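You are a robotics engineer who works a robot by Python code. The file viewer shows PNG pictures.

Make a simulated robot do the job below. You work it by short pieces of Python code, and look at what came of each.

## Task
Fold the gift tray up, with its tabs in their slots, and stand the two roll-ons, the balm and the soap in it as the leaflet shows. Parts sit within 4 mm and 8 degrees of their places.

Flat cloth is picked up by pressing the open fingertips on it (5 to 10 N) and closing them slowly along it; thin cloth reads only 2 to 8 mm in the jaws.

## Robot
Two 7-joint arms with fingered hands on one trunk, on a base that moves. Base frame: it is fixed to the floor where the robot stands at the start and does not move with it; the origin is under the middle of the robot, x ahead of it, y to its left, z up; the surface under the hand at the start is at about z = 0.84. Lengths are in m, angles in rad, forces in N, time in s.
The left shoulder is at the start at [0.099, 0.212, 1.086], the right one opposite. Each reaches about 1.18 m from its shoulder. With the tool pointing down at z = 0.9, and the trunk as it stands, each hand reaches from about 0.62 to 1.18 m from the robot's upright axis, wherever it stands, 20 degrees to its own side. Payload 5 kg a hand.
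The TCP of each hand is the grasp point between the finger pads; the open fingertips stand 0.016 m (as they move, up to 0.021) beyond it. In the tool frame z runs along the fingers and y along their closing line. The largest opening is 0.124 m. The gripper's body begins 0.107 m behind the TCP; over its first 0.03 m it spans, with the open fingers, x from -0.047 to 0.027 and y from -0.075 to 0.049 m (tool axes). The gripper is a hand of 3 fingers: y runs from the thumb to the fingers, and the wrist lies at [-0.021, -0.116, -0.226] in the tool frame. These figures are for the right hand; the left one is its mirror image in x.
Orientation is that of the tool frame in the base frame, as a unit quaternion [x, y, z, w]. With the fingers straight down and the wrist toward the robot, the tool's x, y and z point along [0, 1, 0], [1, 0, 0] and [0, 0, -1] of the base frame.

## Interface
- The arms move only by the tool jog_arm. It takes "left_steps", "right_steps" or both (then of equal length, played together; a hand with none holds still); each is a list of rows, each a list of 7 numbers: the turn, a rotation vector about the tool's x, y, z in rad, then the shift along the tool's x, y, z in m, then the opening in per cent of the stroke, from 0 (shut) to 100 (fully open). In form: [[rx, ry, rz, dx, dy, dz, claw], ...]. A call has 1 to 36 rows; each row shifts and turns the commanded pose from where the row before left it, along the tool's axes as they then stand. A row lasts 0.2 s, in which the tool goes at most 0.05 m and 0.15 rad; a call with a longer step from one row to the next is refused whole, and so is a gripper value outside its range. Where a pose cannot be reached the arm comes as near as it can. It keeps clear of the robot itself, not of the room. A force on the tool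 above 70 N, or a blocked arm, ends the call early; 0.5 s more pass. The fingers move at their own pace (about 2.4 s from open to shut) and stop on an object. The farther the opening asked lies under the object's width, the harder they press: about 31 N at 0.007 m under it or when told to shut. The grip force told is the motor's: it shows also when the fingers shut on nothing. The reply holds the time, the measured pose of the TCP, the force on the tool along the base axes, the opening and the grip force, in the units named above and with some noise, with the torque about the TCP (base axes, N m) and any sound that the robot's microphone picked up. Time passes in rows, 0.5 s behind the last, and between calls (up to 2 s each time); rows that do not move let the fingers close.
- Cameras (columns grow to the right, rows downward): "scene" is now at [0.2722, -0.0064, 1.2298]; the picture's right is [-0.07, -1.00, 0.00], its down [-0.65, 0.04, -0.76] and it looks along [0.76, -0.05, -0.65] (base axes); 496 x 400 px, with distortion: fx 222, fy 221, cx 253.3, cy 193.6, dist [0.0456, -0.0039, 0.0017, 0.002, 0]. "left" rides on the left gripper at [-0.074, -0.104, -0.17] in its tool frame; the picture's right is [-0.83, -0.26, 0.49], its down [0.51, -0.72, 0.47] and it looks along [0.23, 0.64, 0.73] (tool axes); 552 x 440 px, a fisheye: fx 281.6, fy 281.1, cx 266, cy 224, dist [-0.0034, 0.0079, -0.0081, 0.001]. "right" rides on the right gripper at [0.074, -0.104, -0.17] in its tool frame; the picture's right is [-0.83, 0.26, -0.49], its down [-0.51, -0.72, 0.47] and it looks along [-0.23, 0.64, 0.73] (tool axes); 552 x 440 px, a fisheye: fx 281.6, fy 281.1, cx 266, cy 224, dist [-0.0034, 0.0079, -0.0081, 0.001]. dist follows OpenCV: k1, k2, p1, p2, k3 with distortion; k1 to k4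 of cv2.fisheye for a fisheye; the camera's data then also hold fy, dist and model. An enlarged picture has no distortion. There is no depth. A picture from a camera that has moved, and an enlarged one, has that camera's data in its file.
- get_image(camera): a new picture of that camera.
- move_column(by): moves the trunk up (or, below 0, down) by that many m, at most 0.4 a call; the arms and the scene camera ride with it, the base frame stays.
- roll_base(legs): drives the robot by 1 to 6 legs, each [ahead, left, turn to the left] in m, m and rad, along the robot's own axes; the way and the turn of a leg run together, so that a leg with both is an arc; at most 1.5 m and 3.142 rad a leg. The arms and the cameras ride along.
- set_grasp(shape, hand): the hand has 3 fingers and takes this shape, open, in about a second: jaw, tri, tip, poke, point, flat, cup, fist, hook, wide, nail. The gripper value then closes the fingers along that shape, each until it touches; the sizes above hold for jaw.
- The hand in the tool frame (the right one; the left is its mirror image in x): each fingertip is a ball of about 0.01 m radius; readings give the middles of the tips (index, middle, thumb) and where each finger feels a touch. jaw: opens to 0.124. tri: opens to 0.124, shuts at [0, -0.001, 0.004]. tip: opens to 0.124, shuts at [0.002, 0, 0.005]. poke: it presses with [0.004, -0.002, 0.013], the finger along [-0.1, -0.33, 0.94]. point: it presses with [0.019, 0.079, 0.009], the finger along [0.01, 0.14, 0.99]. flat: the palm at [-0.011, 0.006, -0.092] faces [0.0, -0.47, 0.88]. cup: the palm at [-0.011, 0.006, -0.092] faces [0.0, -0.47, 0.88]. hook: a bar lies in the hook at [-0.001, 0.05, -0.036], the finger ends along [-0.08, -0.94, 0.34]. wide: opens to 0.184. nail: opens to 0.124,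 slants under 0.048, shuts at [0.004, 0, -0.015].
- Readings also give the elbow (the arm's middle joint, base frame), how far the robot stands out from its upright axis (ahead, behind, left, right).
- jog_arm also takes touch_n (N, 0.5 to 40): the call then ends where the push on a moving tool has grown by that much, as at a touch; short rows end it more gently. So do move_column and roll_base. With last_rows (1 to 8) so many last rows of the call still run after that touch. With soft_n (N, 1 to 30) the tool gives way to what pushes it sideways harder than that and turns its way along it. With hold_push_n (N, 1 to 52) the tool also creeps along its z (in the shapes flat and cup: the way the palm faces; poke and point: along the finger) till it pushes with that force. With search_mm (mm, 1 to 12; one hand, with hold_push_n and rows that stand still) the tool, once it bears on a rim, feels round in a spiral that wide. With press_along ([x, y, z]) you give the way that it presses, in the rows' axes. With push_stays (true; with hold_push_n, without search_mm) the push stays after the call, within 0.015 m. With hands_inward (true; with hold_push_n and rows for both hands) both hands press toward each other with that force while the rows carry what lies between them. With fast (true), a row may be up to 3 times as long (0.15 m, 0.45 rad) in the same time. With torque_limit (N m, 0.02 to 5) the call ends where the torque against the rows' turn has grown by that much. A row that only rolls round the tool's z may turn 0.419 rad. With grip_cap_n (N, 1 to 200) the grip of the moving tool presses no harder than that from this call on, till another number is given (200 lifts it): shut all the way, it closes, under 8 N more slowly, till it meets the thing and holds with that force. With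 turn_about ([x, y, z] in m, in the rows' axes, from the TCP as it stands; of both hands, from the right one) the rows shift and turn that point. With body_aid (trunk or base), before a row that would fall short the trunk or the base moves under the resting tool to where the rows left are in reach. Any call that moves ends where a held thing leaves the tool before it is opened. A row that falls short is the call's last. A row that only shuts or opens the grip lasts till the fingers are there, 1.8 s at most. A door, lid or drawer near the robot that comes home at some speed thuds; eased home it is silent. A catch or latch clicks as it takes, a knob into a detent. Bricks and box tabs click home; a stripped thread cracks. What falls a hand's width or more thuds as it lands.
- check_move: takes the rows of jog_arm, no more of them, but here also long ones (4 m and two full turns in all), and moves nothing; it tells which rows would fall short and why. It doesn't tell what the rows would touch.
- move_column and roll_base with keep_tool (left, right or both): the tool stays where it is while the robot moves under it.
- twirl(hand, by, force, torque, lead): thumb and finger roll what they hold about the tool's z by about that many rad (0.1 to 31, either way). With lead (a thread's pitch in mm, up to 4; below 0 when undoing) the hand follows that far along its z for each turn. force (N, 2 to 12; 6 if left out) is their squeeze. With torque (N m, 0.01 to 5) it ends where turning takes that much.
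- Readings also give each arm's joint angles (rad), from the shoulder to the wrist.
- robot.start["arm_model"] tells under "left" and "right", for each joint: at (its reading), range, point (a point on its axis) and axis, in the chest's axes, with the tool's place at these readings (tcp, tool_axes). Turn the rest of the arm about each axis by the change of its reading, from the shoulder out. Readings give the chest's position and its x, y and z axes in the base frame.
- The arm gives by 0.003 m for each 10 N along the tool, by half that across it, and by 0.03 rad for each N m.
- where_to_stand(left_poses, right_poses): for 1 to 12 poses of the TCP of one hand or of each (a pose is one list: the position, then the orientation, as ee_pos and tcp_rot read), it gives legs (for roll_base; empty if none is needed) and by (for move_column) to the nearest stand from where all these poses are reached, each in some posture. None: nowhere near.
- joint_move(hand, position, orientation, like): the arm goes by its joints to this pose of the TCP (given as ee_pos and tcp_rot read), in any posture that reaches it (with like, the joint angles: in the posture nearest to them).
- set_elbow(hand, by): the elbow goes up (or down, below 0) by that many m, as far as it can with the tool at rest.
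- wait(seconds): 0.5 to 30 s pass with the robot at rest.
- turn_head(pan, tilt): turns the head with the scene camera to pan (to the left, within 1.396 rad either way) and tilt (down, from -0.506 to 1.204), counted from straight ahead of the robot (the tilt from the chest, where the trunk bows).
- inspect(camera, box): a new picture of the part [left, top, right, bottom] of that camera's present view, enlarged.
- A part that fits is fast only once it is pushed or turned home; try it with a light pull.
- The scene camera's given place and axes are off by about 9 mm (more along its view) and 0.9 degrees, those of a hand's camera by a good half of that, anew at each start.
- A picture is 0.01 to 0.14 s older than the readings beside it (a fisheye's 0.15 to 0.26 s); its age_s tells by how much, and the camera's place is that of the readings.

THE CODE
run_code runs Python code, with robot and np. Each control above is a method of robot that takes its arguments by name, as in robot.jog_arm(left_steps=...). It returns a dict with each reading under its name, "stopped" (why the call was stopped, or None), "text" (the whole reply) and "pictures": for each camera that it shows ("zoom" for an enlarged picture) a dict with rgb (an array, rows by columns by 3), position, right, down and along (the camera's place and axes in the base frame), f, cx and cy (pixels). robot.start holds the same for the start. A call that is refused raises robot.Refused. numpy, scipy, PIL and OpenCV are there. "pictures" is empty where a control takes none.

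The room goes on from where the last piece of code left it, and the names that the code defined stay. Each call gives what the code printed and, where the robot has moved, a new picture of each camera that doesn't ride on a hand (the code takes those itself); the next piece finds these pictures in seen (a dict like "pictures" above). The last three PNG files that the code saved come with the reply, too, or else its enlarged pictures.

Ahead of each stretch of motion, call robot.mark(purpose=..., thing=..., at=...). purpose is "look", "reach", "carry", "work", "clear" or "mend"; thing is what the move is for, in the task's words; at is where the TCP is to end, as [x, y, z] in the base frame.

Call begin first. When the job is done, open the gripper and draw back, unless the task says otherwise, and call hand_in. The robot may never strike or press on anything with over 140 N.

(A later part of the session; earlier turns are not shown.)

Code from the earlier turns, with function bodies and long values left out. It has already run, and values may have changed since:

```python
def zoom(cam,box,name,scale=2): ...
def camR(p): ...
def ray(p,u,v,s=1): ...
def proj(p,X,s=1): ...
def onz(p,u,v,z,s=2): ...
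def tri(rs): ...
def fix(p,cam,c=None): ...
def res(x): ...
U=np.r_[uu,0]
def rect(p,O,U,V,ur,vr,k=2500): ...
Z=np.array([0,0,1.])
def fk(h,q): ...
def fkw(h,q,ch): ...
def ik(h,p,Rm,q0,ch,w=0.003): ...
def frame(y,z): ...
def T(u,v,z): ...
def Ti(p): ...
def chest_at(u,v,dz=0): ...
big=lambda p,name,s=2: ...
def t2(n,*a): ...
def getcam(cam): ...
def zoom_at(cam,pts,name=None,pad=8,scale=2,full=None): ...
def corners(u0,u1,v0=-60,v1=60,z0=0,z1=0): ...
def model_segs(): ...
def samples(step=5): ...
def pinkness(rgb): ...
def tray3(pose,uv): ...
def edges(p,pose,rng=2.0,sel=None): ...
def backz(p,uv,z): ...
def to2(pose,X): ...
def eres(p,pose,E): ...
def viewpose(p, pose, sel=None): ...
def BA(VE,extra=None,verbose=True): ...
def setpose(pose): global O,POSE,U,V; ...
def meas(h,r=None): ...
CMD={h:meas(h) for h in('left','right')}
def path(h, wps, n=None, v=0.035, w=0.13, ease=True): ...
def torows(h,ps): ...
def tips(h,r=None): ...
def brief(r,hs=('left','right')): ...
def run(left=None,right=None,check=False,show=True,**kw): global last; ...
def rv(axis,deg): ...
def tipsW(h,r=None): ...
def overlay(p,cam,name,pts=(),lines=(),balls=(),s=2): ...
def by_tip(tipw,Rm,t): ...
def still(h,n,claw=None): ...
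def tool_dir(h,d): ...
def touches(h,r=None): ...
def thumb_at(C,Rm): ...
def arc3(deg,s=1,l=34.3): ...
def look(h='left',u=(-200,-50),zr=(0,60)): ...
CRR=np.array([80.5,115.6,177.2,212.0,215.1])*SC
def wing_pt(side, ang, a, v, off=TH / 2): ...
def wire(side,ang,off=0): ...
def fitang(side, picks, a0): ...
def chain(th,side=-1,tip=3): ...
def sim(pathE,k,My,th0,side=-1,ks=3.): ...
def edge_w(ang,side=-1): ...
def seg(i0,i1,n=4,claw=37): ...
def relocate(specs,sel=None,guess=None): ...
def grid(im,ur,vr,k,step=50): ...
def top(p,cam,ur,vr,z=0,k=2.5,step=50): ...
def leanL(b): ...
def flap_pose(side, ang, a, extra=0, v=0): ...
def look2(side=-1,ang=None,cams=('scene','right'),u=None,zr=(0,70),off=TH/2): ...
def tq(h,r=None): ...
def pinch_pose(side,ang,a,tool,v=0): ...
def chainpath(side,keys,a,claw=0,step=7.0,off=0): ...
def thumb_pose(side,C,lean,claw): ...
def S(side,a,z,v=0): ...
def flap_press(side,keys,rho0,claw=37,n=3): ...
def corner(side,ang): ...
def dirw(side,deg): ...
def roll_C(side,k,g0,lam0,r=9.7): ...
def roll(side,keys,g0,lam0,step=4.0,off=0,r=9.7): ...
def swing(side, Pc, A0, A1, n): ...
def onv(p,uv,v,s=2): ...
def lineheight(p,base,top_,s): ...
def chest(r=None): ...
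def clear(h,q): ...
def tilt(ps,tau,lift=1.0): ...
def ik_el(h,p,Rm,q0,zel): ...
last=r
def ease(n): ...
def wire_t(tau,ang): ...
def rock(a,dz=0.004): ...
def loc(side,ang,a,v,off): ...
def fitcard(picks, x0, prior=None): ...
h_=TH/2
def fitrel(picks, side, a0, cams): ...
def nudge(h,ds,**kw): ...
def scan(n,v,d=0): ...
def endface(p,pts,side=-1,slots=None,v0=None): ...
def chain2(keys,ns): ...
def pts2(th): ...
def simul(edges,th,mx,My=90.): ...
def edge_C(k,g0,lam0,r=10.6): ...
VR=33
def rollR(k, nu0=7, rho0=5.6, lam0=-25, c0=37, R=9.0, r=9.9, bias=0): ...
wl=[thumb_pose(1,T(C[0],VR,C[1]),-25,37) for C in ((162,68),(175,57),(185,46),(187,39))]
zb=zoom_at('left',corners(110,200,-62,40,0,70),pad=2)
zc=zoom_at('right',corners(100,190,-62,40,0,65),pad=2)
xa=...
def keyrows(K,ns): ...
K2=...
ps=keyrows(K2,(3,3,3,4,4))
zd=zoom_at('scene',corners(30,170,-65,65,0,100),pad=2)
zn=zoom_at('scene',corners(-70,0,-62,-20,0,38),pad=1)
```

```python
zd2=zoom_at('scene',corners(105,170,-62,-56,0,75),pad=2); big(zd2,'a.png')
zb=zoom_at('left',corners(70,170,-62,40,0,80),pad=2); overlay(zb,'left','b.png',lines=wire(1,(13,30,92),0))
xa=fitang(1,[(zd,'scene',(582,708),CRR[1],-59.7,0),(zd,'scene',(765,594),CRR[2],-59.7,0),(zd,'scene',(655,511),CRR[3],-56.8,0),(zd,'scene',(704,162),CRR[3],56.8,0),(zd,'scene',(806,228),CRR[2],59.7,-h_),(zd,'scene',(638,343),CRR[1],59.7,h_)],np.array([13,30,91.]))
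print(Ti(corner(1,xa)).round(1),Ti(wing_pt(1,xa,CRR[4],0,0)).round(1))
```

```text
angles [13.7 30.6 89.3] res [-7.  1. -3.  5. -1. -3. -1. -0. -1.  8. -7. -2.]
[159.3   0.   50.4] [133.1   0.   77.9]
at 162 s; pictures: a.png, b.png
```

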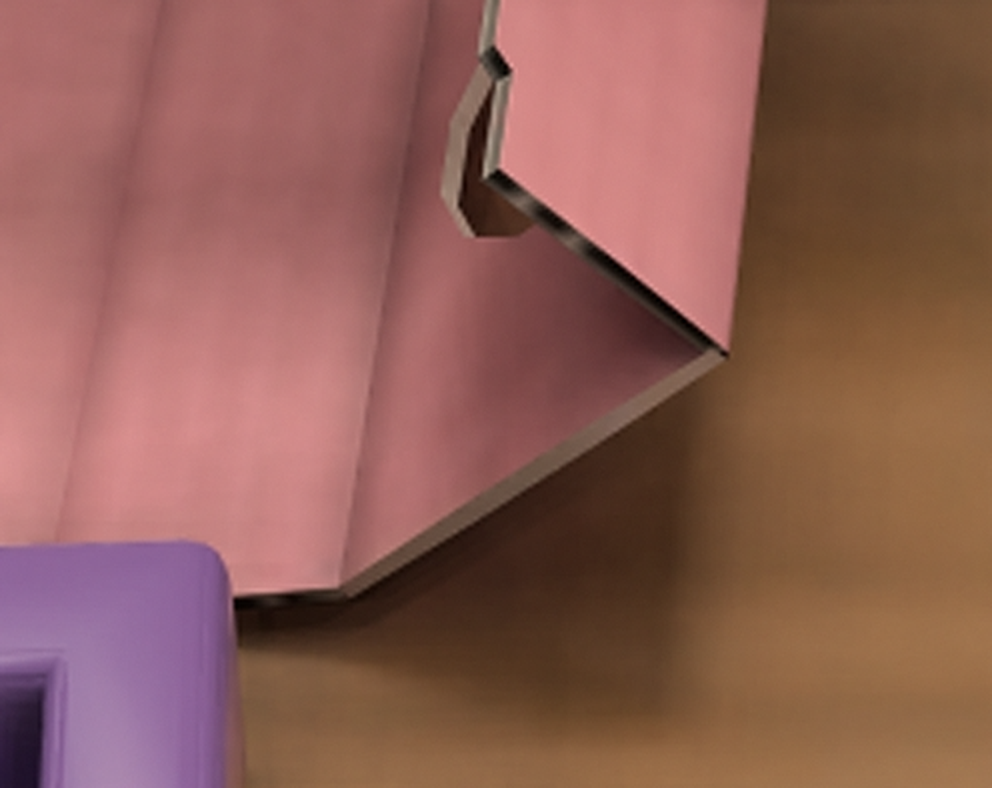

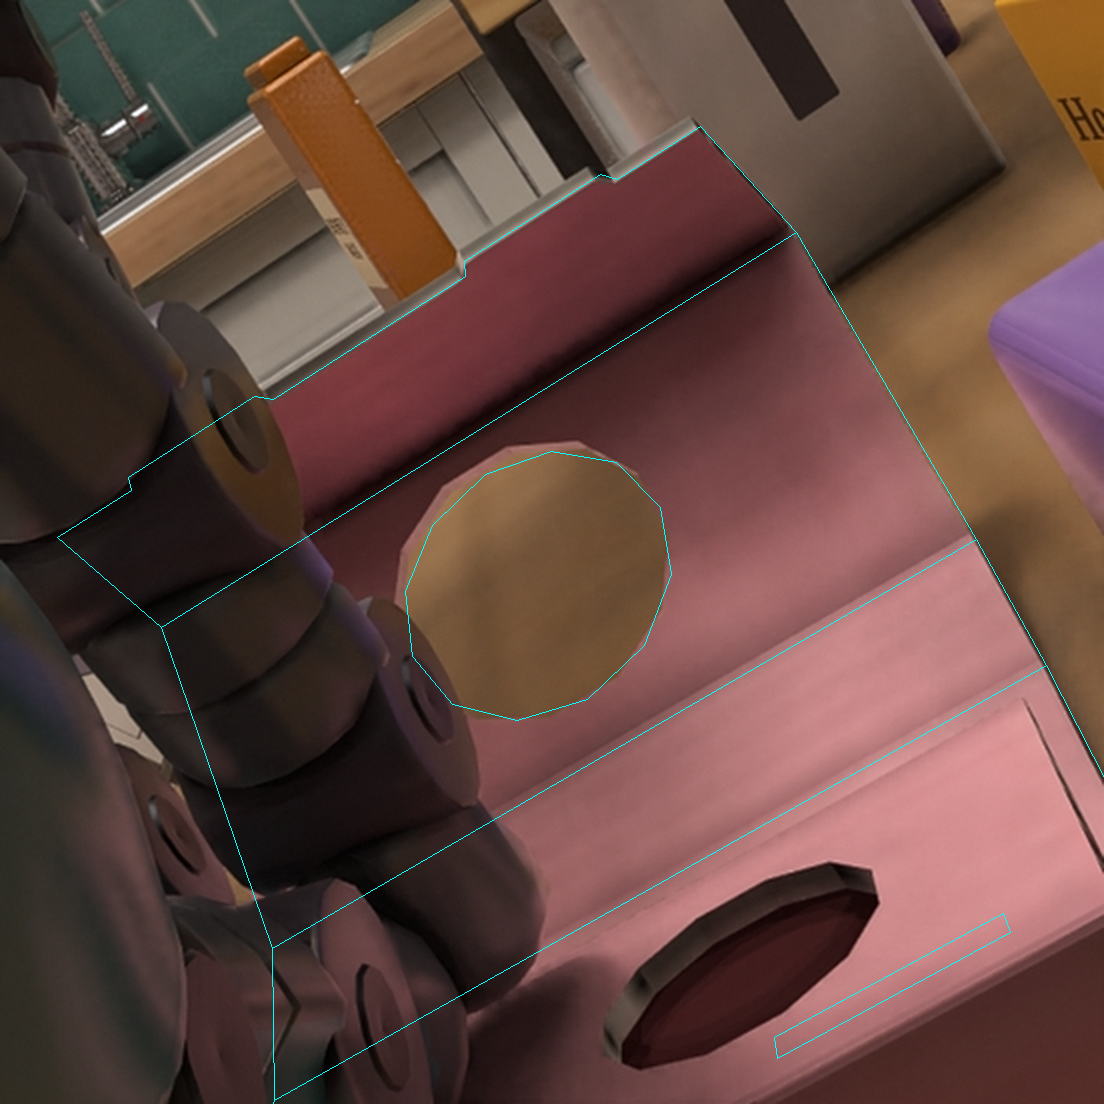

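```python
pm,Rm=meas('right'); CMD['right']=(pm+U*0.0003,CMD['right'][1])
def faceC(k,nu0=-15,r=10.0,R=9.0):
    psi=k[0]+k[1]; K=wing_pt(1,(k[0],k[1],90),CRR[2],VR,0)+U*0.0005
    if nu0>=psi-90: return K+r/1000*dirw(1,nu0)
    return K-R/1000*np.radians(psi-90-nu0)*dirw(1,psi)+r/1000*dirw(1,psi-90)
wl=[thumb_pose(1,T(C[0],VR,C[1]),l,40) for C,l in (((118,101),-27),((150,97),-29),((174,72),-30),((176,48),-30))]
ps=path('right',wl,n=9)
K3=np.array([(13.5,30.6),(25,41),(40,53)])
ps+=[thumb_pose(1,faceC(K3[0])+0.002*dirw(1,-15),-30,40)]
for a,b,n in zip(K3[:-1],K3[1:],(5,6)):
    for t in np.arange(1,n+1)/n:
        k=a*(1-t)+b*t; ps.append(thumb_pose(1,faceC(k)-0.0012*dirw(1,k[0]+25),-30,40))
for a in ps: print(Ti(a[0]+a[1]@np.array([0,-(a[2]*0.00062+0.011),0.0035])).round(1),Ti(a[0]+a[1]@np.array([0,(a[2]*0.00062+0.011),0.0045])).round(1))
q=np.array(last['right_joint angles'])
for i in (8,len(ps)-1):
    q,e=ik('right',ps[i][0],ps[i][1],q,chest()); print(q.round(2),round(e,4),clear('right',q))
run(right=ps,check=True)
```

```text
[102.7  33.2  93.4] [ 40.   33.2 122.5]
[112.9  33.  100.3] [ 49.1  33.  131.1]
[125.9  33.  100.5] [ 62.   33.  132.7]
[141.9  33.   98.6] [ 78.5  33.  131.8]
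[156.   33.   94.5] [ 93.   33.  128.6]
[168.8  33.   82.9] [106.1  33.  117.5]
[174.3  33.   70.1] [111.8  33.  105.1]
[175.6  33.   58.3] [113.1  33.   93.3]
[176.  33.  48.] [113.5  33.   82.9]
[171.5  33.   47. ] [109.   33.   81.9]
[164.9  33.   51.4] [102.4  33.   86.3]
[160.9  33.   55.7] [98.4 33.  90.6]
[156.6  33.   59.7] [94.1 33.  94.6]
[152.   33.   63.4] [89.5 33.  98.3]
[147.3  33.   66.7] [ 84.8  33.  101.6]
[142.1  33.   69.9] [ 79.6  33.  104.8]
[136.8  33.   72.6] [ 74.3  33.  107.5]
[131.3  33.   75. ] [ 68.8  33.  110. ]
[125.8  33.   77.1] [ 63.3  33.  112. ]
[120.3  33.   78.7] [ 57.7  33.  113.6]
[114.7  33.   79.9] [ 52.2  33.  114.8]
[ 1.31  0.65 -1.2   1.35 -0.9   0.82  1.82] 0.0 (array([ 643., -281.,  267.]), {'purple': 116, 'wax': 170, 'cap': 118, 'sleeve': 49, 'green': 153})
[ 1.38  0.58 -1.24  1.36 -0.95  0.77  1.92] 0.0 (array([ 611., -257.,  280.]), {'purple': 155, 'wax': 210, 'cap': 156, 'sleeve': 75, 'green': 192})
21 rows: every row is in reach
right fingertips at the last pose, as now bent (base frame): [[0.813, 0.158, 0.955], [0.834, 0.148, 0.955], [0.794, 0.103, 0.923]]
at 162 s; pictures: scene
```

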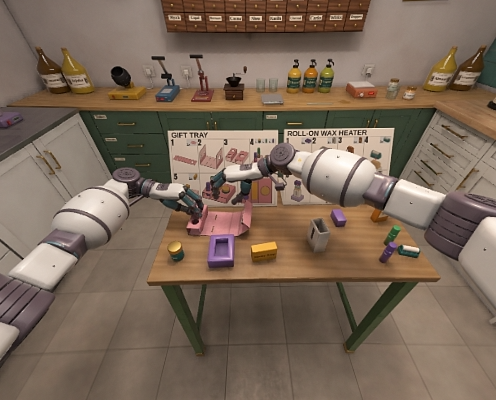

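```python
robot.mark(purpose='work',thing='right wing of the gift tray, folded into a tube',at=[float(a) for a in ps[-1][0]])
r=run(right=ps)
print(touches('right'))
zd=zoom_at('scene',corners(40,160,-65,65,0,100),pad=2); overlay(zd,'scene','b.png',lines=wire(1,(40,53,90),0),balls=[tipsW('right')[2]])
zc=zoom_at('right',corners(60,130,-62,45,20,90),pad=2); overlay(zc,'right','c.png',balls=[tipsW('right')[2]])
```

```text
t 166.6 stopped: None
left tcp [-41.5   1.5  47.4] cmd [-40.7   2.   49.7] rot err [-0.  -0.2  0.1] F(u,v,z) [-1.6 -1.5 16.1] open 0.0 grip 5.0 
   tips [[-28.7, -7.8, 48.6], [-34.3, 17.7, 47.2], [-39.2, 1.8, 48.1]] q [ 1.13  0.52 -0.66  0.96  2.09 -1.54 -1.62] elbow [-250. -417.  203.]
right tcp [86.2 34.7 99. ] cmd [ 85.4  33.  100.8] rot err [-0.2  0.1  0.2] F(u,v,z) [ 0.5 -0.2 -0.2] open 0.049 grip 0.1 
   tips [[54.2, 26.5, 112.0], [53.6, 50.9, 111.4], [116.1, 34.2, 79.0]] q [ 1.38  0.58 -1.25  1.36 -0.94  0.77  1.92] elbow [ 609. -256.  282.]
  >> left_still pressing with: 16
  >> left_touch: [-, -, [-0.0023, 0.002, 0.008]]
  >> right_touch: [-, -, [-0.0075, -0.0385, 0.0151]]
  >> right joints allow a turn about the tool's z of: [0.524, -6.283]
[None, None, [112.1, 42.3, 66.8]]
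at 167 s; pictures: scene, b.png, c.png
```

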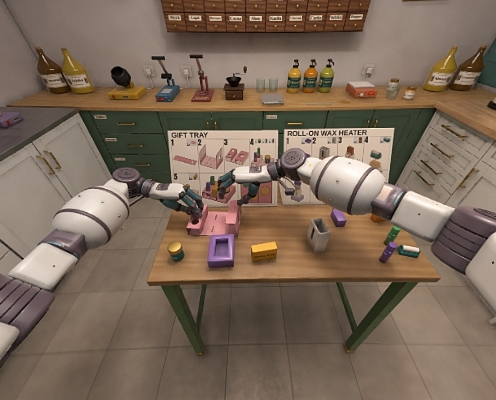

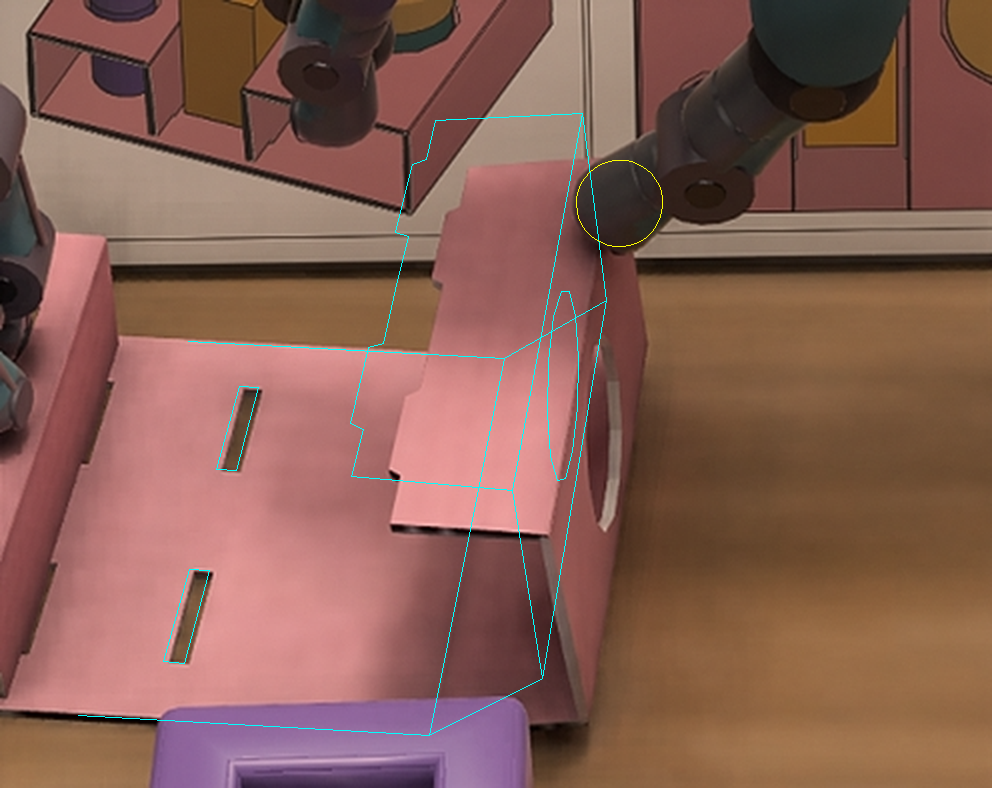

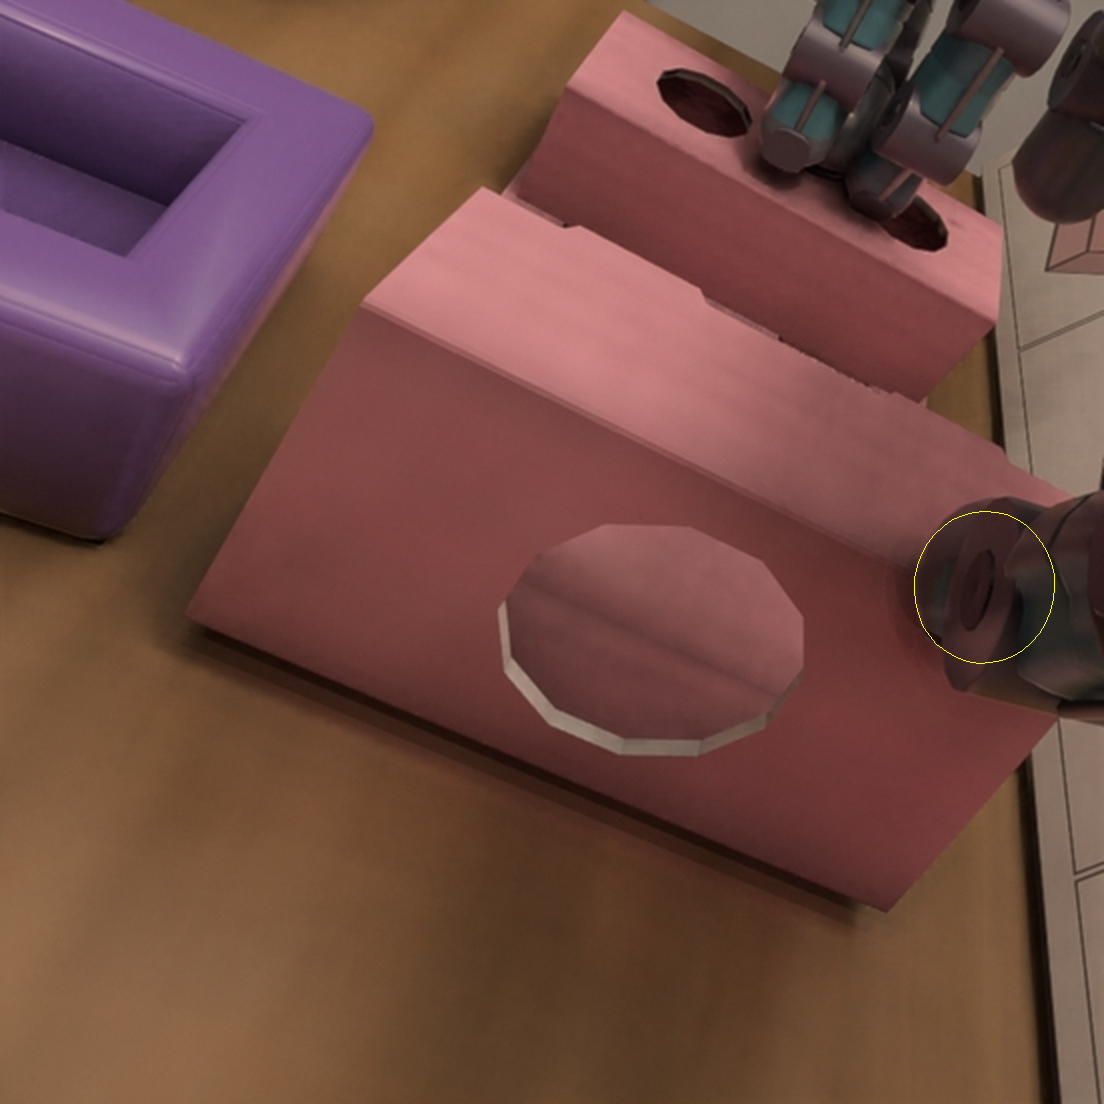

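```python
xa=fitang(1,[(zd,'scene',(583,722),CRR[1],-59.7,0),(zd,'scene',(546,538),CRR[2],-59.7,0),(zd,'scene',(392,527),CRR[3],-56.8,0),(zd,'scene',(470,168),CRR[3],56.8,-h_),(zd,'scene',(648,346),CRR[1],59.7,-h_),(zc,'right',(186,612),CRR[1],-59.7,-h_),(zc,'right',(362,300),CRR[2],-59.7,-h_),(zc,'right',(887,911),CRR[1],59.7,-h_),(zc,'right',(484,187),CRR[3],-56.8,-h_)],np.array([14,78,91.]))
print(Ti(corner(1,xa)).round(1),Ti(wing_pt(1,xa,CRR[4],0,0)).round(1))
zb=zoom_at('left',corners(20,130,-75,40,0,80),pad=2); overlay(zb,'left','b.png',lines=wire(1,xa,0))
zd2=zoom_at('scene',corners(50,130,-62,-56,0,40),pad=2); big(zd2,'a.png')
print(last['text'])
```

```text
angles [17.6 75.8 93. ] res [ -8.  -8.  -2.  -8.  -5.  -4.  -5.  -6. -12.  -7. -11.   2.  -8.  -1.  -5.   2. -11.   2.]
[110.7   0.   71.2] [72.9  0.  67. ]
t: 166.6
left_ee_pos: [0.8333, 0.2564, 0.8903]
left_tcp_rot: [0.924, -0.213, -0.07, 0.31]
left_force: [-0.6, 2.1, 16.1]
left_still pressing with: 16
left_wrist_torque: [-0.09, 0.02, -0.03]
left_opening: 0.0
left_grasp_force: 5.0
left_shape: jaw
left_fingertips: [[-0.0093, 0.0109, 0.0067], [0.0162, 0.0056, 0.0045], [0.0003, 0.0022, 0.0008]]
left_touch: [-, -, [-0.0023, 0.002, 0.008]]
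left_joint angles: [1.133, 0.52, -0.665, 0.962, 2.094, -1.539, -1.616]
left_elbow: [0.5486, 0.6269, 1.0459]
right_ee_pos: [0.8073, 0.1271, 0.9419]
right_tcp_rot: [0.215, 0.942, 0.25, 0.057]
right_force: [-0.4, -0.4, -0.2]
right_wrist_torque: [-0.04, 0.06, -0.02]
right_opening: 0.049
right_grasp_force: 0.1
right_shape: jaw
right_fingertips: [[0.008, 0.0342, 0.0046], [-0.0164, 0.0344, 0.0054], [0.0006, -0.0359, 0.0025]]
right_touch: [-, -, [-0.0075, -0.0385, 0.0151]]
right_joint angles: [1.384, 0.581, -1.25, 1.36, -0.944, 0.77, 1.92]
right_elbow: [0.317, -0.2161, 1.1252]
right joints allow a turn about the tool's z of: [0.524, -6.283]
trunk travel left (down, up): [-0.506, 0.057]
robot x, y, heading: [0.0606, 0.3387, -0.318]
stands out: [0.855, 0.26, 0.522, 0.538]
chest position: [0.0852, 0.3279, 1.3259]
chest axes: [[0.9012, -0.2944, -0.318], [0.3106, 0.9505, 0.0001], [0.3022, -0.0989, 0.9481]]
head pan, tilt: [-0.068, 0.703]
at 167 s; pictures: b.png, a.png
```

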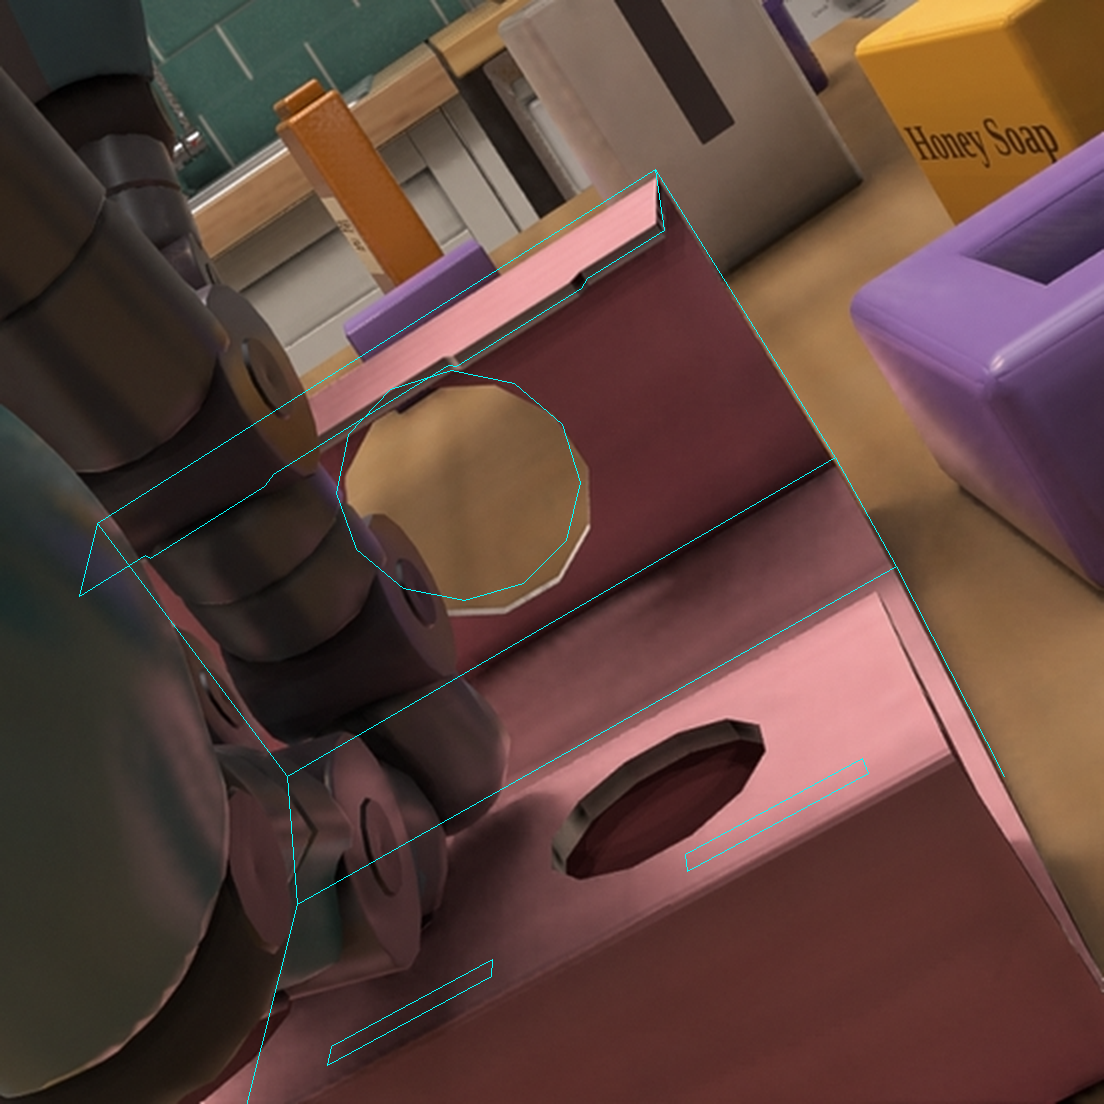

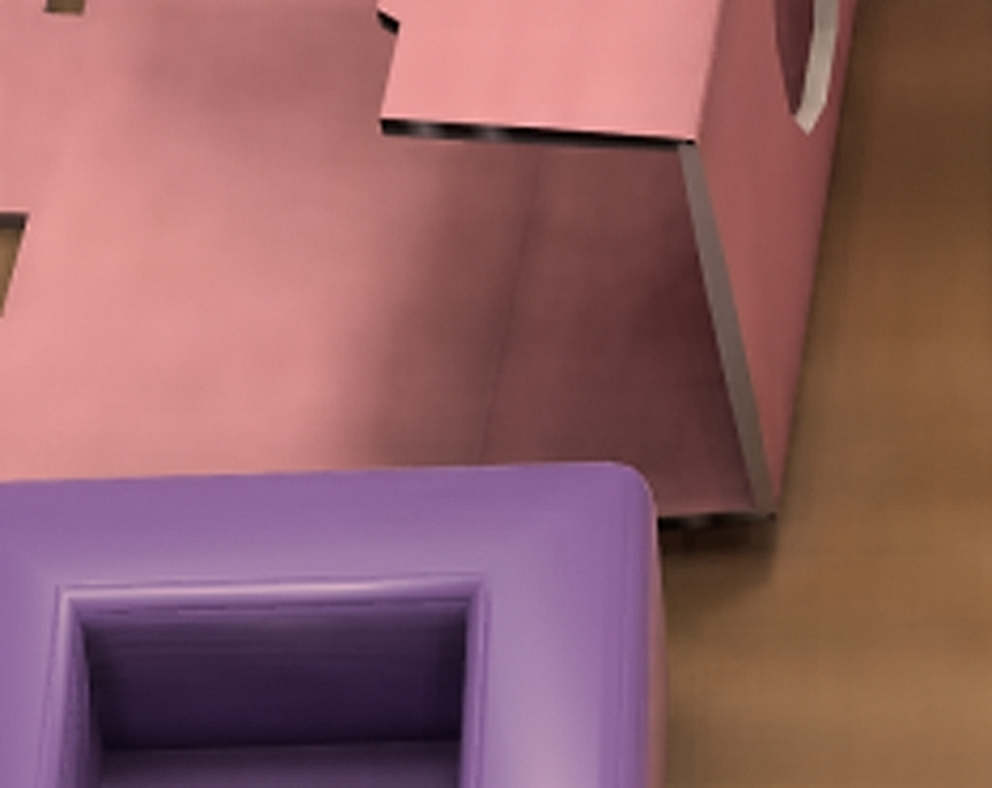

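```python
pm,Rm=meas('right'); CMD['right']=(pm+np.array([0,0,0.0008])-U*0.0004,CMD['right'][1])
def faceD(k,d0,psi0=93,nail=72):
    psi=k[0]+k[1]; nu=psi-90; nt=nail-np.degrees(np.arccos(9/12.8)); a=(k[0],k[1],90)
    if nu<=nt: return wing_pt(1,a,CRR[1]+d0-9*np.radians(psi-psi0),VR,-10.15)+U*0.0007
    dn=d0-9*np.radians(nt+90-psi0)-9.1
    return wing_pt(1,a,CRR[1]+dn,VR,-1.15)+0.0128*dirw(1,nail)+U*0.0007
wl=[thumb_pose(1,T(124,VR,70),-30,48),thumb_pose(1,faceD((16,76),34,92),-30,50)]
ps=path('right',wl,n=6)
K4=np.array([(16,76),(18,79),(32,79)])
for a,b,n in zip(K4[:-1],K4[1:],(2,4)):
    for t in np.arange(1,n+1)/n:
        ps.append(thumb_pose(1,faceD(a*(1-t)+b*t,34,92),-30,50))
for a in ps: print(Ti(a[0]+a[1]@np.array([0,-(a[2]*0.00062+0.011),0.0035])).round(1),Ti(a[0]+a[1]@np.array([0,(a[2]*0.00062+0.011),0.0045])).round(1))
q=np.array(last['right_joint angles'])
for i in (5,len(ps)-1):
    q,e=ik('right',ps[i][0],ps[i][1],q,chest()); print(q.round(2),round(e,4),clear('right',q))
robot.mark(purpose='work',thing='right wall of the gift tray, folded up',at=[float(a) for a in ps[-1][0]])
r=run(right=ps+[ps[-1]]*2)
print(touches('right'),tq('right'))
zd=zoom_at('scene',corners(30,150,-65,65,0,90),pad=2); overlay(zd,'scene','b.png',lines=wire(1,(32,79,91),0),balls=[tipsW('right')[2]])
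```

```text
[120.8  33.5  74.1] [ 53.5  33.5 111.8]
[124.1  33.   67.8] [ 52.8  33.  107.8]
[124.3  33.   61.4] [ 52.5  33.  101.8]
[124.5  33.   54.6] [52.1 33.  95.2]
[124.5  33.   48.1] [51.6 33.  89. ]
[124.3  33.   42.9] [51.1 33.  84. ]
[122.7  33.   43.5] [49.4 33.  84.6]
[121.   33.   43.9] [47.8 33.  85.1]
[118.3  33.   45.7] [45.1 33.  86.9]
[115.5  33.   47.4] [42.3 33.  88.5]
[112.6  33.   48.8] [39.4 33.  90. ]
[109.7  33.   50.1] [36.5 33.  91.2]
[ 1.34  0.57 -1.24  1.32 -0.93  0.77  1.86] 0.0 (array([ 606., -263.,  264.]), {'purple': 137, 'wax': 199, 'cap': 131, 'sleeve': 47, 'green': 177})
[ 1.35  0.55 -1.25  1.32 -0.94  0.76  1.88] 0.0 (array([ 598., -258.,  267.]), {'purple': 147, 'wax': 208, 'cap': 141, 'sleeve': 53, 'green': 187})
t 169.4 stopped: None
left tcp [-41.2   1.5  47.5] cmd [-40.7   2.   49.7] rot err [-0.  -0.1 -0.1] F(u,v,z) [-3.3 -0.3 16.1] open 0.0 grip 5.1 
   tips [[-28.5, -7.9, 48.7], [-34.0, 17.7, 47.3], [-39.0, 1.8, 48.2]] q [ 1.13  0.52 -0.66  0.96  2.09 -1.54 -1.61] elbow [-250. -417.  203.]
right tcp [76.2 32.  73.8] cmd [75.1 33.  74.1] rot err [-0.3  0.   0.2] F(u,v,z) [ 1.8 -0.1 -0.4] open 0.0612 grip 0.1 
   tips [[39.0, 23.4, 88.8], [38.5, 47.6, 89.0], [110.3, 31.8, 50.2]] q [ 1.36  0.56 -1.25  1.33 -0.94  0.76  1.89] elbow [ 598. -253.  269.]
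  >> left_mean force: [0.06, 2.08, 16.01]
  >> left_still pressing with: 16
  >> left_touch: [-, -, [-0.0027, 0.0019, 0.0081]]
  >> right_mean force: [-0.54, -1.38, -0.95]
  >> right_touch: [-, -, [0.0004, -0.035, 0.0112]]
  >> right joints allow a turn about the tool's z of: [0.524, -6.283]
[None, None, [101.1, 31.8, 46.7]] [-0.    -0.045 -0.01 ]
at 169 s; pictures: scene, b.png
```

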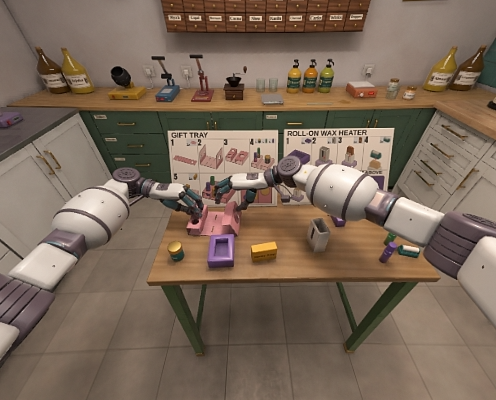

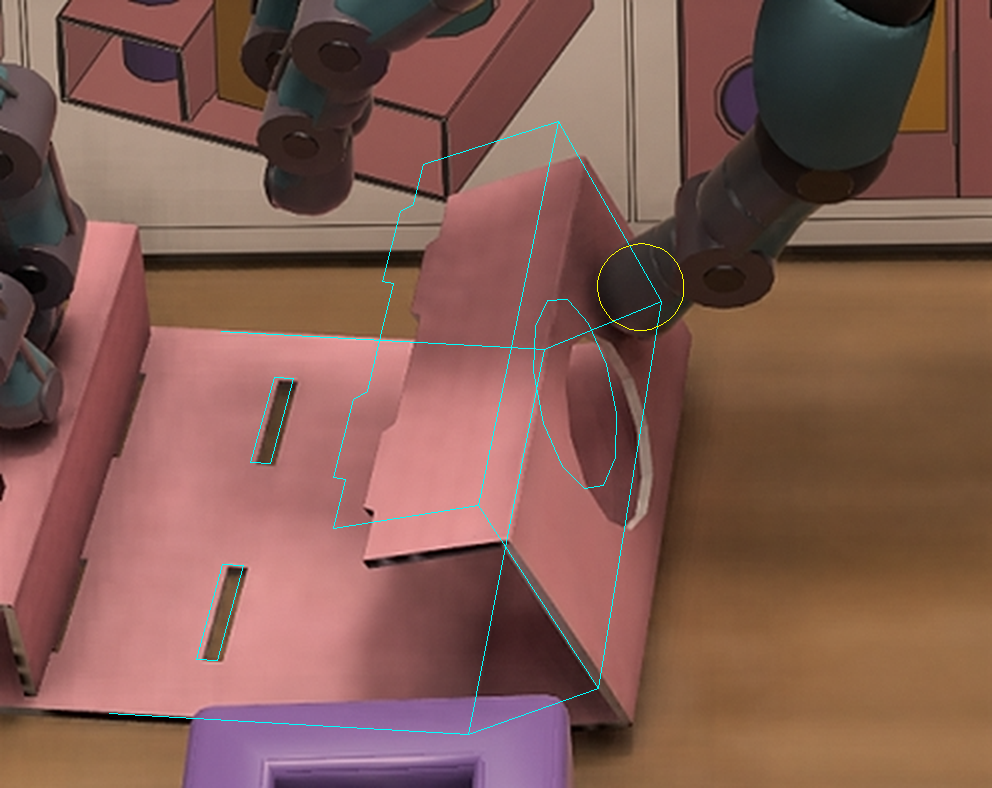

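```python
xa=fitang(1,[(zd,'scene',(631,724),CRR[1],-59.7,0),(zd,'scene',(504,543),CRR[2],-59.7,0),(zd,'scene',(366,564),CRR[3],-56.8,0),(zd,'scene',(449,197),CRR[3],56.8,-h_),(zd,'scene',(692,338),CRR[1],59.7,-h_),(zd,'scene',(584,156),CRR[2],59.7,-h_)],np.array([14,98,91.]))
print(Ti(corner(1,xa)).round(1))
CMD['left']=meas('left')
robot.mark(purpose='work',thing='gift tray, held down',at=[float(a) for a in CMD['left'][0]])
r=nudge('left',[(-0.4,0,0),(-0.8,0,0),(-0.8,0,0),(-0.8,0,0)],hold_push_n=26,press_along=tool_dir('left',-Z),push_stays=True)
print(touches('left'))
zn=zoom_at('scene',corners(-70,0,-62,-20,0,38),pad=1); big(zn,'a.png')
```

```text
angles [11.7 98.8 92.1] res [-10.  -1.   3.   0.  -3.   2.  -2.   1.  -9.   1.   3.   2.]
[93.7 -0.  63.9]
t 170.4 stopped: None
left tcp [-42.4   1.8  46. ] cmd [-42.4   1.8  46. ] rot err [0. 0. 0.] F(u,v,z) [-1.4 -0.8 26.2] open 0.0 grip 4.9 
   tips [[-27.9, -8.7, 47.5], [-34.3, 18.0, 46.0], [-40.2, 2.1, 46.7]] q [ 1.13  0.52 -0.66  0.95  2.1  -1.54 -1.62] elbow [-250. -416.  202.]
right tcp [77.2 30.5 73.6] cmd [75.1 33.  74.1] rot err [-0.4  0.   0.2] F(u,v,z) [0.6 0.8 0.4] open 0.0601 grip 0.0 
   tips [[40.0, 21.8, 88.6], [39.4, 46.0, 88.8], [110.7, 31.7, 50.4]] q [ 1.35  0.56 -1.25  1.33 -0.94  0.76  1.88] elbow [ 598. -253.  269.]
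  >> left_mean force: [-0.92, 2.13, 25.48]
  >> left_still pressing with: 26
  >> left_touch: [-, [0.014, 0.0024, 0.0132], [-0.0031, 0.0028, 0.0081]]
  >> right_mean force: [-0.14, -1.33, 0.05]
  >> right_touch: [-, -, [-0.0008, -0.0349, 0.0118]]
  >> left joints allow a turn about the tool's z of: [1.396, -4.363]
[None, [-32.4, 15.8, 37.1], [-35.2, -1.3, 41.3]]
at 170 s; pictures: scene, a.png
```

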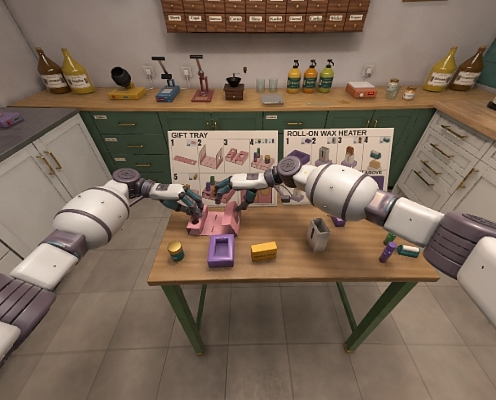

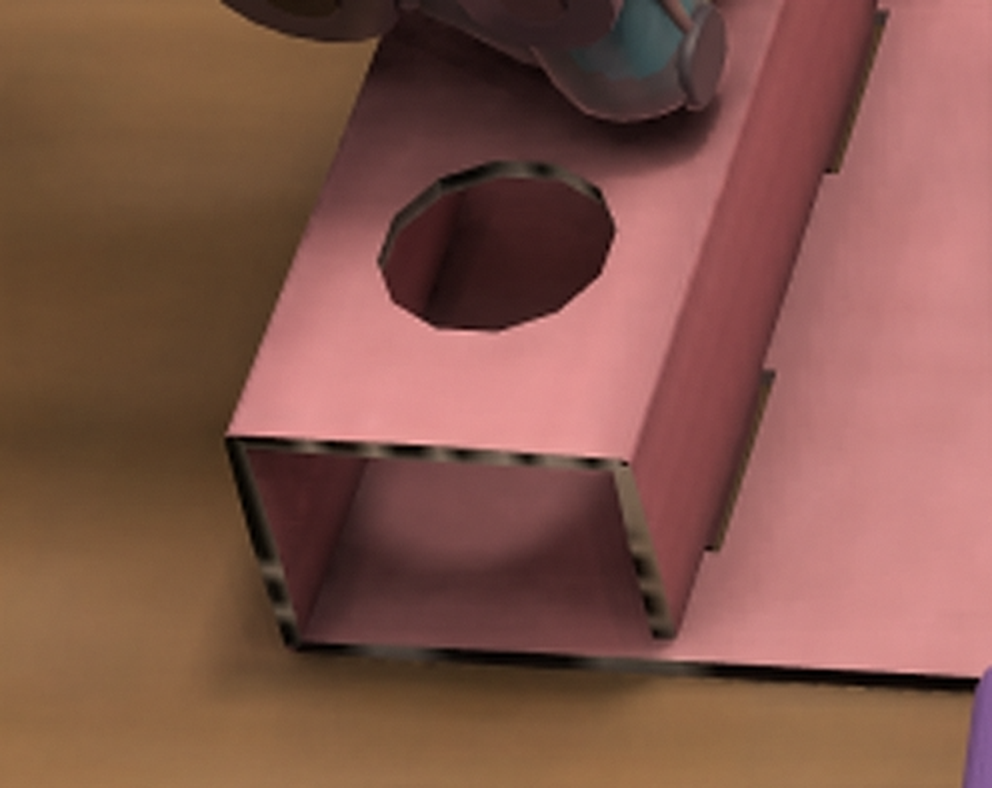

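```python
def hookB(k,v=0): return wing_pt(1,(k[0],k[1],90),CRR[1]+53.6,v,0)+U*0.0007-(U*3.9+Z*13.2)/1000
wl=[thumb_pose(1,T(110,22,47),-30,42),thumb_pose(1,T(106,9,44.5),-30,33),thumb_pose(1,hookB((12,88))-Z*0.0015,-30,28)]
ps=path('right',wl,n=6)
K5=np.array([(12,88),(28,83),(42,74)])
for a,b,n in zip(K5[:-1],K5[1:],(4,3)):
    for t in np.arange(1,n+1)/n: ps.append(thumb_pose(1,hookB(a*(1-t)+b*t),-30,28))
for a in ps: print(Ti(a[0]+a[1]@np.array([0,-(a[2]*0.00062+0.011),0.0035])).round(1),Ti(a[0]+a[1]@np.array([0,(a[2]*0.00062+0.011),0.0045])).round(1))
q=np.array(last['right_joint angles'])
for i in (5,len(ps)-1):
    q,e=ik('right',ps[i][0],ps[i][1],q,chest()); print(q.round(2),round(e,4),clear('right',q))
robot.mark(purpose='work',thing='right wall of the gift tray, folded up',at=[float(a) for a in ps[-1][0]])
r=run(right=ps+[ps[-1]]*2)
print(touches('right'),tq('right'))
zd=zoom_at('scene',corners(20,140,-65,65,0,90),pad=2); overlay(zd,'scene','b.png',lines=wire(1,(42,74,91),0),balls=[tipsW('right')[2]])
zc=zoom_at('right',corners(40,120,-62,45,20,90),pad=2); big(zc,'c.png')
```

```text
[110.   29.1  48.9] [39.8 29.1 88.3]
[110.   23.7  47.5] [44.  23.7 84.4]
[109.1  17.6  45.9] [47.9 17.6 80.1]
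[106.7  10.8  44.7] [50.4 10.8 76. ]
[104.5   4.7  44.2] [52.2  4.7 73.3]
[102.8  -0.   44.3] [53.1 -0.  71.8]
[99.6 -0.  47.6] [50.  -0.  75.1]
[96.4 -0.  49.3] [46.8 -0.  76.8]
[93.  -0.  50.9] [43.4 -0.  78.4]
[89.5 -0.  52.2] [39.9 -0.  79.7]
[86.6 -0.  54.1] [37.  -0.  81.6]
[83.5 -0.  55.9] [33.9 -0.  83.3]
[80.3 -0.  57.4] [30.7 -0.  84.9]
[ 1.32  0.6  -1.27  1.42 -0.96  0.7   1.91] 0.0 (array([ 620., -271.,  261.]), {'purple': 134, 'wax': 209, 'cap': 137, 'sleeve': 42, 'green': 179})
[ 1.35  0.57 -1.29  1.43 -0.98  0.68  1.95] 0.0 (array([ 607., -261.,  268.]), {'purple': 150, 'wax': 221, 'cap': 154, 'sleeve': 53, 'green': 195})
t 173.9 stopped: None
left tcp [-42.6   2.   46. ] cmd [-42.4   1.8  46. ] rot err [0. 0. 0.] F(u,v,z) [-1.6 -1.7 25.3] open 0.0 grip 5.3 
   tips [[-28.1, -8.5, 47.5], [-34.5, 18.2, 46.0], [-40.4, 2.3, 46.7]] q [ 1.13  0.52 -0.66  0.95  2.1  -1.54 -1.62] elbow [-250. -416.  202.]
right tcp [57.9 -0.9 75.6] cmd [57.5 -0.  74.6] rot err [-0.2 -0.1  0.2] F(u,v,z) [ 2.8 -0.2 -3.5] open 0.0354 grip 0.1 
   tips [[31.9, -9.2, 84.7], [33.0, 13.3, 85.0], [81.0, -1.8, 57.7]] q [ 1.35  0.57 -1.29  1.43 -0.98  0.68  1.95] elbow [ 607. -262.  266.]
  >> left_mean force: [-0.95, 2.11, 25.28]
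  >> left_still pressing with: 26
  >> left_touch: [-, [0.014, 0.0029, 0.0131], [-0.0034, 0.0032, 0.0078]]
  >> right_mean force: [-1.02, -1.86, -3.56]
  >> right_touch: [-, -, [0.0, -0.0266, -0.0113]]
  >> right joints allow a turn about the tool's z of: [0.349, -6.283]
[None, None, [86.6, -0.8, 72.1]] [ 0.006  0.103 -0.01 ]
at 174 s; pictures: scene, b.png, c.png
```

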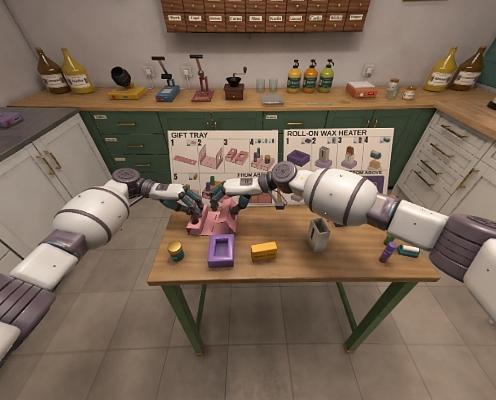

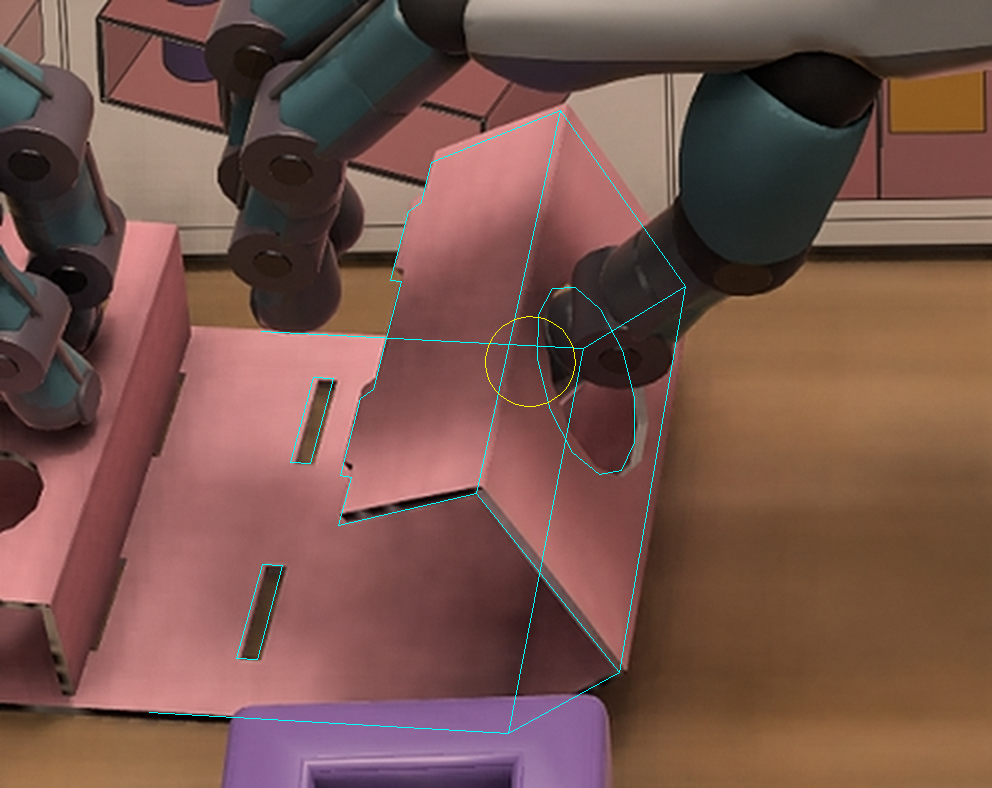

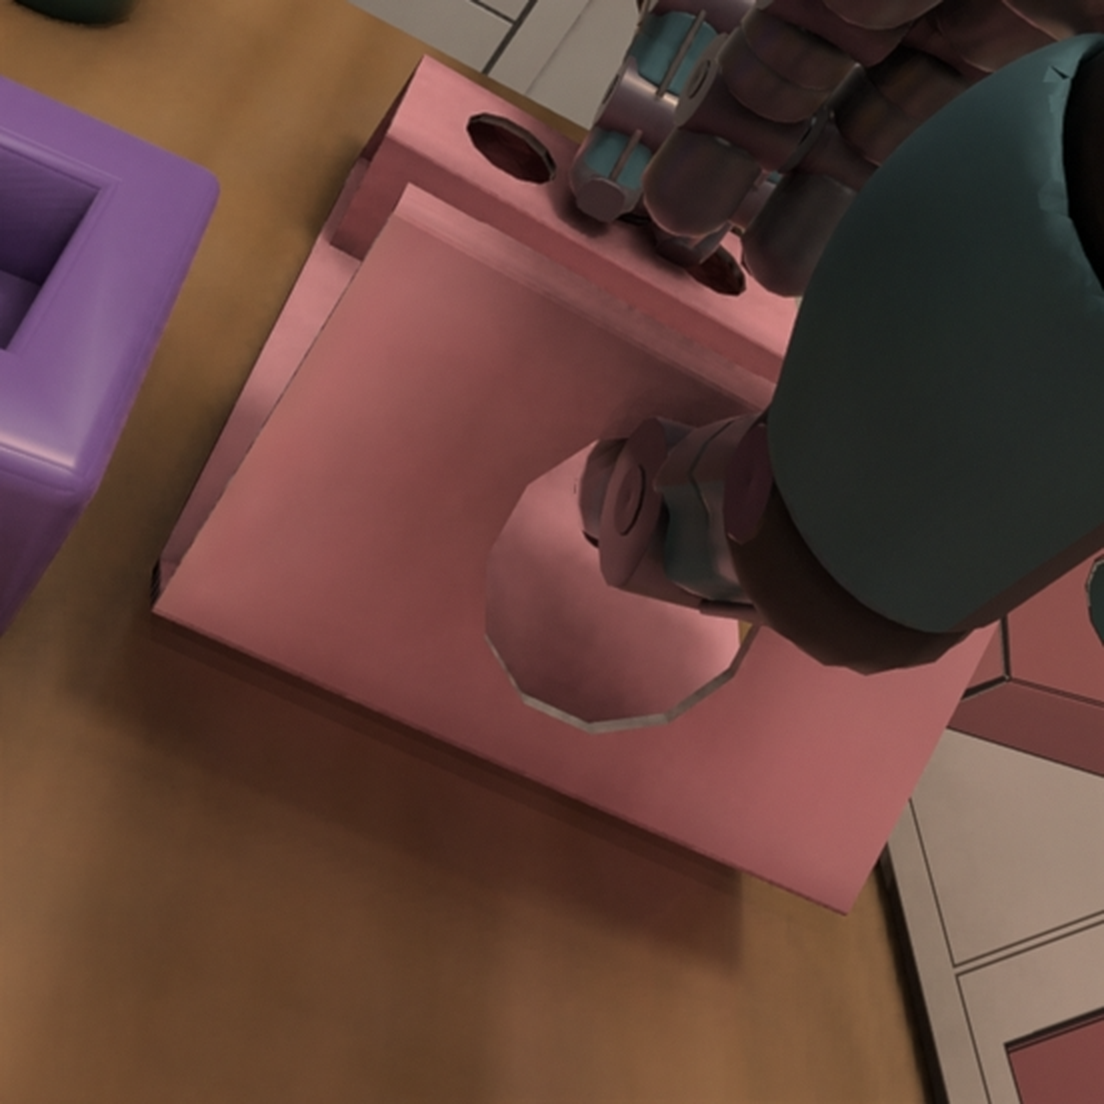

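```python
K5=np.array([(42,74),(55,76),(66,72),(75,65)])
ps=[]
for a,b,n in zip(K5[:-1],K5[1:],(3,3,2)):
    for t in np.arange(1,n+1)/n: ps.append(thumb_pose(1,hookB(a*(1-t)+b*t),-30,28))
ps+=[ps[-1]]
sv=CMD['right']; CMD['right']=ps[-1][:2]
wl=[thumb_pose(1,T(*C),l,c) for C,l,c in (((68,0,59),-31,30),((92,0,60),-33,36),((109,0,64),-34,36),((122,8,80),-34,36),((152,24,82),-34,36),((174,36,62),-34,36),((176,38,40),-34,36))]
ps+=path('right',wl,n=16)+[wl[-1]]
CMD['right']=sv
for a in ps: print(Ti(a[0]+a[1]@np.array([0,-(a[2]*0.00062+0.011),0.0035])).round(1),Ti(a[0]+a[1]@np.array([0,(a[2]*0.00062+0.011),0.0045])).round(1))
q=np.array(last['right_joint angles'])
for i in (7,13,18,len(ps)-1):
    q,e=ik('right',ps[i][0],ps[i][1],q,chest()); print(q.round(2),round(e,4),clear('right',q))
for C,l in (((120,38,16),-34),((100,38,22),-26),((91,38,22),-22)):
    a=thumb_pose(1,T(*C),l,36); q,e=ik('right',a[0],a[1],q,chest()); print(C,q.round(2),round(e,4),clear('right',q))
```

```text
[74.3 -0.  57.1] [24.7 -0.  84.6]
[68.4 -0.  56.3] [18.8 -0.  83.8]
[62.6 -0.  55. ] [13.  -0.  82.5]
[59.1 -0.  54.7] [ 9.5 -0.  82.2]
[55.6 -0.  54.3] [ 6.  -0.  81.8]
[52.1 -0.  53.7] [ 2.5 -0.  81.2]
[48.9 -0.  54. ] [-0.7 -0.  81.5]
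[45.7 -0.  54.1] [-4.  -0.  81.6]
[45.7 -0.  54.1] [-4.  -0.  81.6]
[52.8 -0.  55.9] [ 2.7 -0.  84.1]
[61.5 -0.  57.8] [10.7  0.  86.8]
[71.7  0.  59.2] [19.6  0.  89.8]
[83.7 -0.  59.6] [29. -0. 93.]
[96.1 -0.2 60.7] [39.8 -0.2 96.4]
[107.9  -0.4  63.5] [52.1 -0.4 99.9]
[115.6   3.9  72.8] [ 59.8   3.9 109.3]
[123.5   8.8  80.2] [ 67.7   8.8 116.7]
[134.7  14.9  81.4] [ 78.9  14.9 117.8]
[146.6  21.1  81.9] [ 90.8  21.1 118.4]
[156.8  26.6  80.9] [101.   26.6 117.4]
[166.6  31.8  73.9] [110.8  31.8 110.4]
[173.   35.4  64.9] [117.2  35.4 101.3]
[174.9  36.7  56.7] [119.1  36.7  93.1]
[175.8  37.6  48. ] [120.   37.6  84.5]
[176.  38.  40.] [120.2  38.   76.4]
[176.  38.  40.] [120.2  38.   76.4]
[ 1.36  0.51 -1.31  1.39 -1.    0.65  1.97] 0.0 (array([ 580., -252.,  266.]), {'purple': 164, 'wax': 236, 'cap': 165, 'sleeve': 54, 'green': 211})
[ 1.31  0.59 -1.23  1.43 -0.93  0.7   1.88] 0.0 (array([ 618., -273.,  256.]), {'purple': 137, 'wax': 212, 'cap': 143, 'sleeve': 47, 'green': 182})
[ 1.31  0.65 -1.17  1.41 -0.87  0.78  1.84] 0.0 (array([ 643., -281.,  266.]), {'purple': 128, 'wax': 188, 'cap': 138, 'sleeve': 63, 'green': 167})
[ 1.26  0.63 -1.14  1.31 -0.83  0.85  1.72] 0.0 (array([ 639., -289.,  249.]), {'purple': 98, 'wax': 156, 'cap': 97, 'sleeve': 30, 'green': 138})
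(120, 38, 16) [ 1.26  0.54 -1.17  1.24 -0.86  0.81  1.71] 0.0 (array([ 596., -276.,  234.]), {'purple': 111, 'wax': 185, 'cap': 96, 'sleeve': 8, 'green': 157})
(100, 38, 22) [ 1.36  0.51 -1.29  1.27 -0.99  0.76  1.89] 0.0 (array([ 581., -251.,  266.]), {'purple': 148, 'wax': 210, 'cap': 134, 'sleeve': 39, 'green': 190})
(91, 38, 22) [ 1.41  0.49 -1.36  1.26 -1.05  0.75  1.98] 0.0 (array([ 570., -240.,  282.]), {'purple': 166, 'wax': 223, 'cap': 151, 'sleeve': 54, 'green': 207})
at 174 s; pictures: none, as the robot has not moved
```

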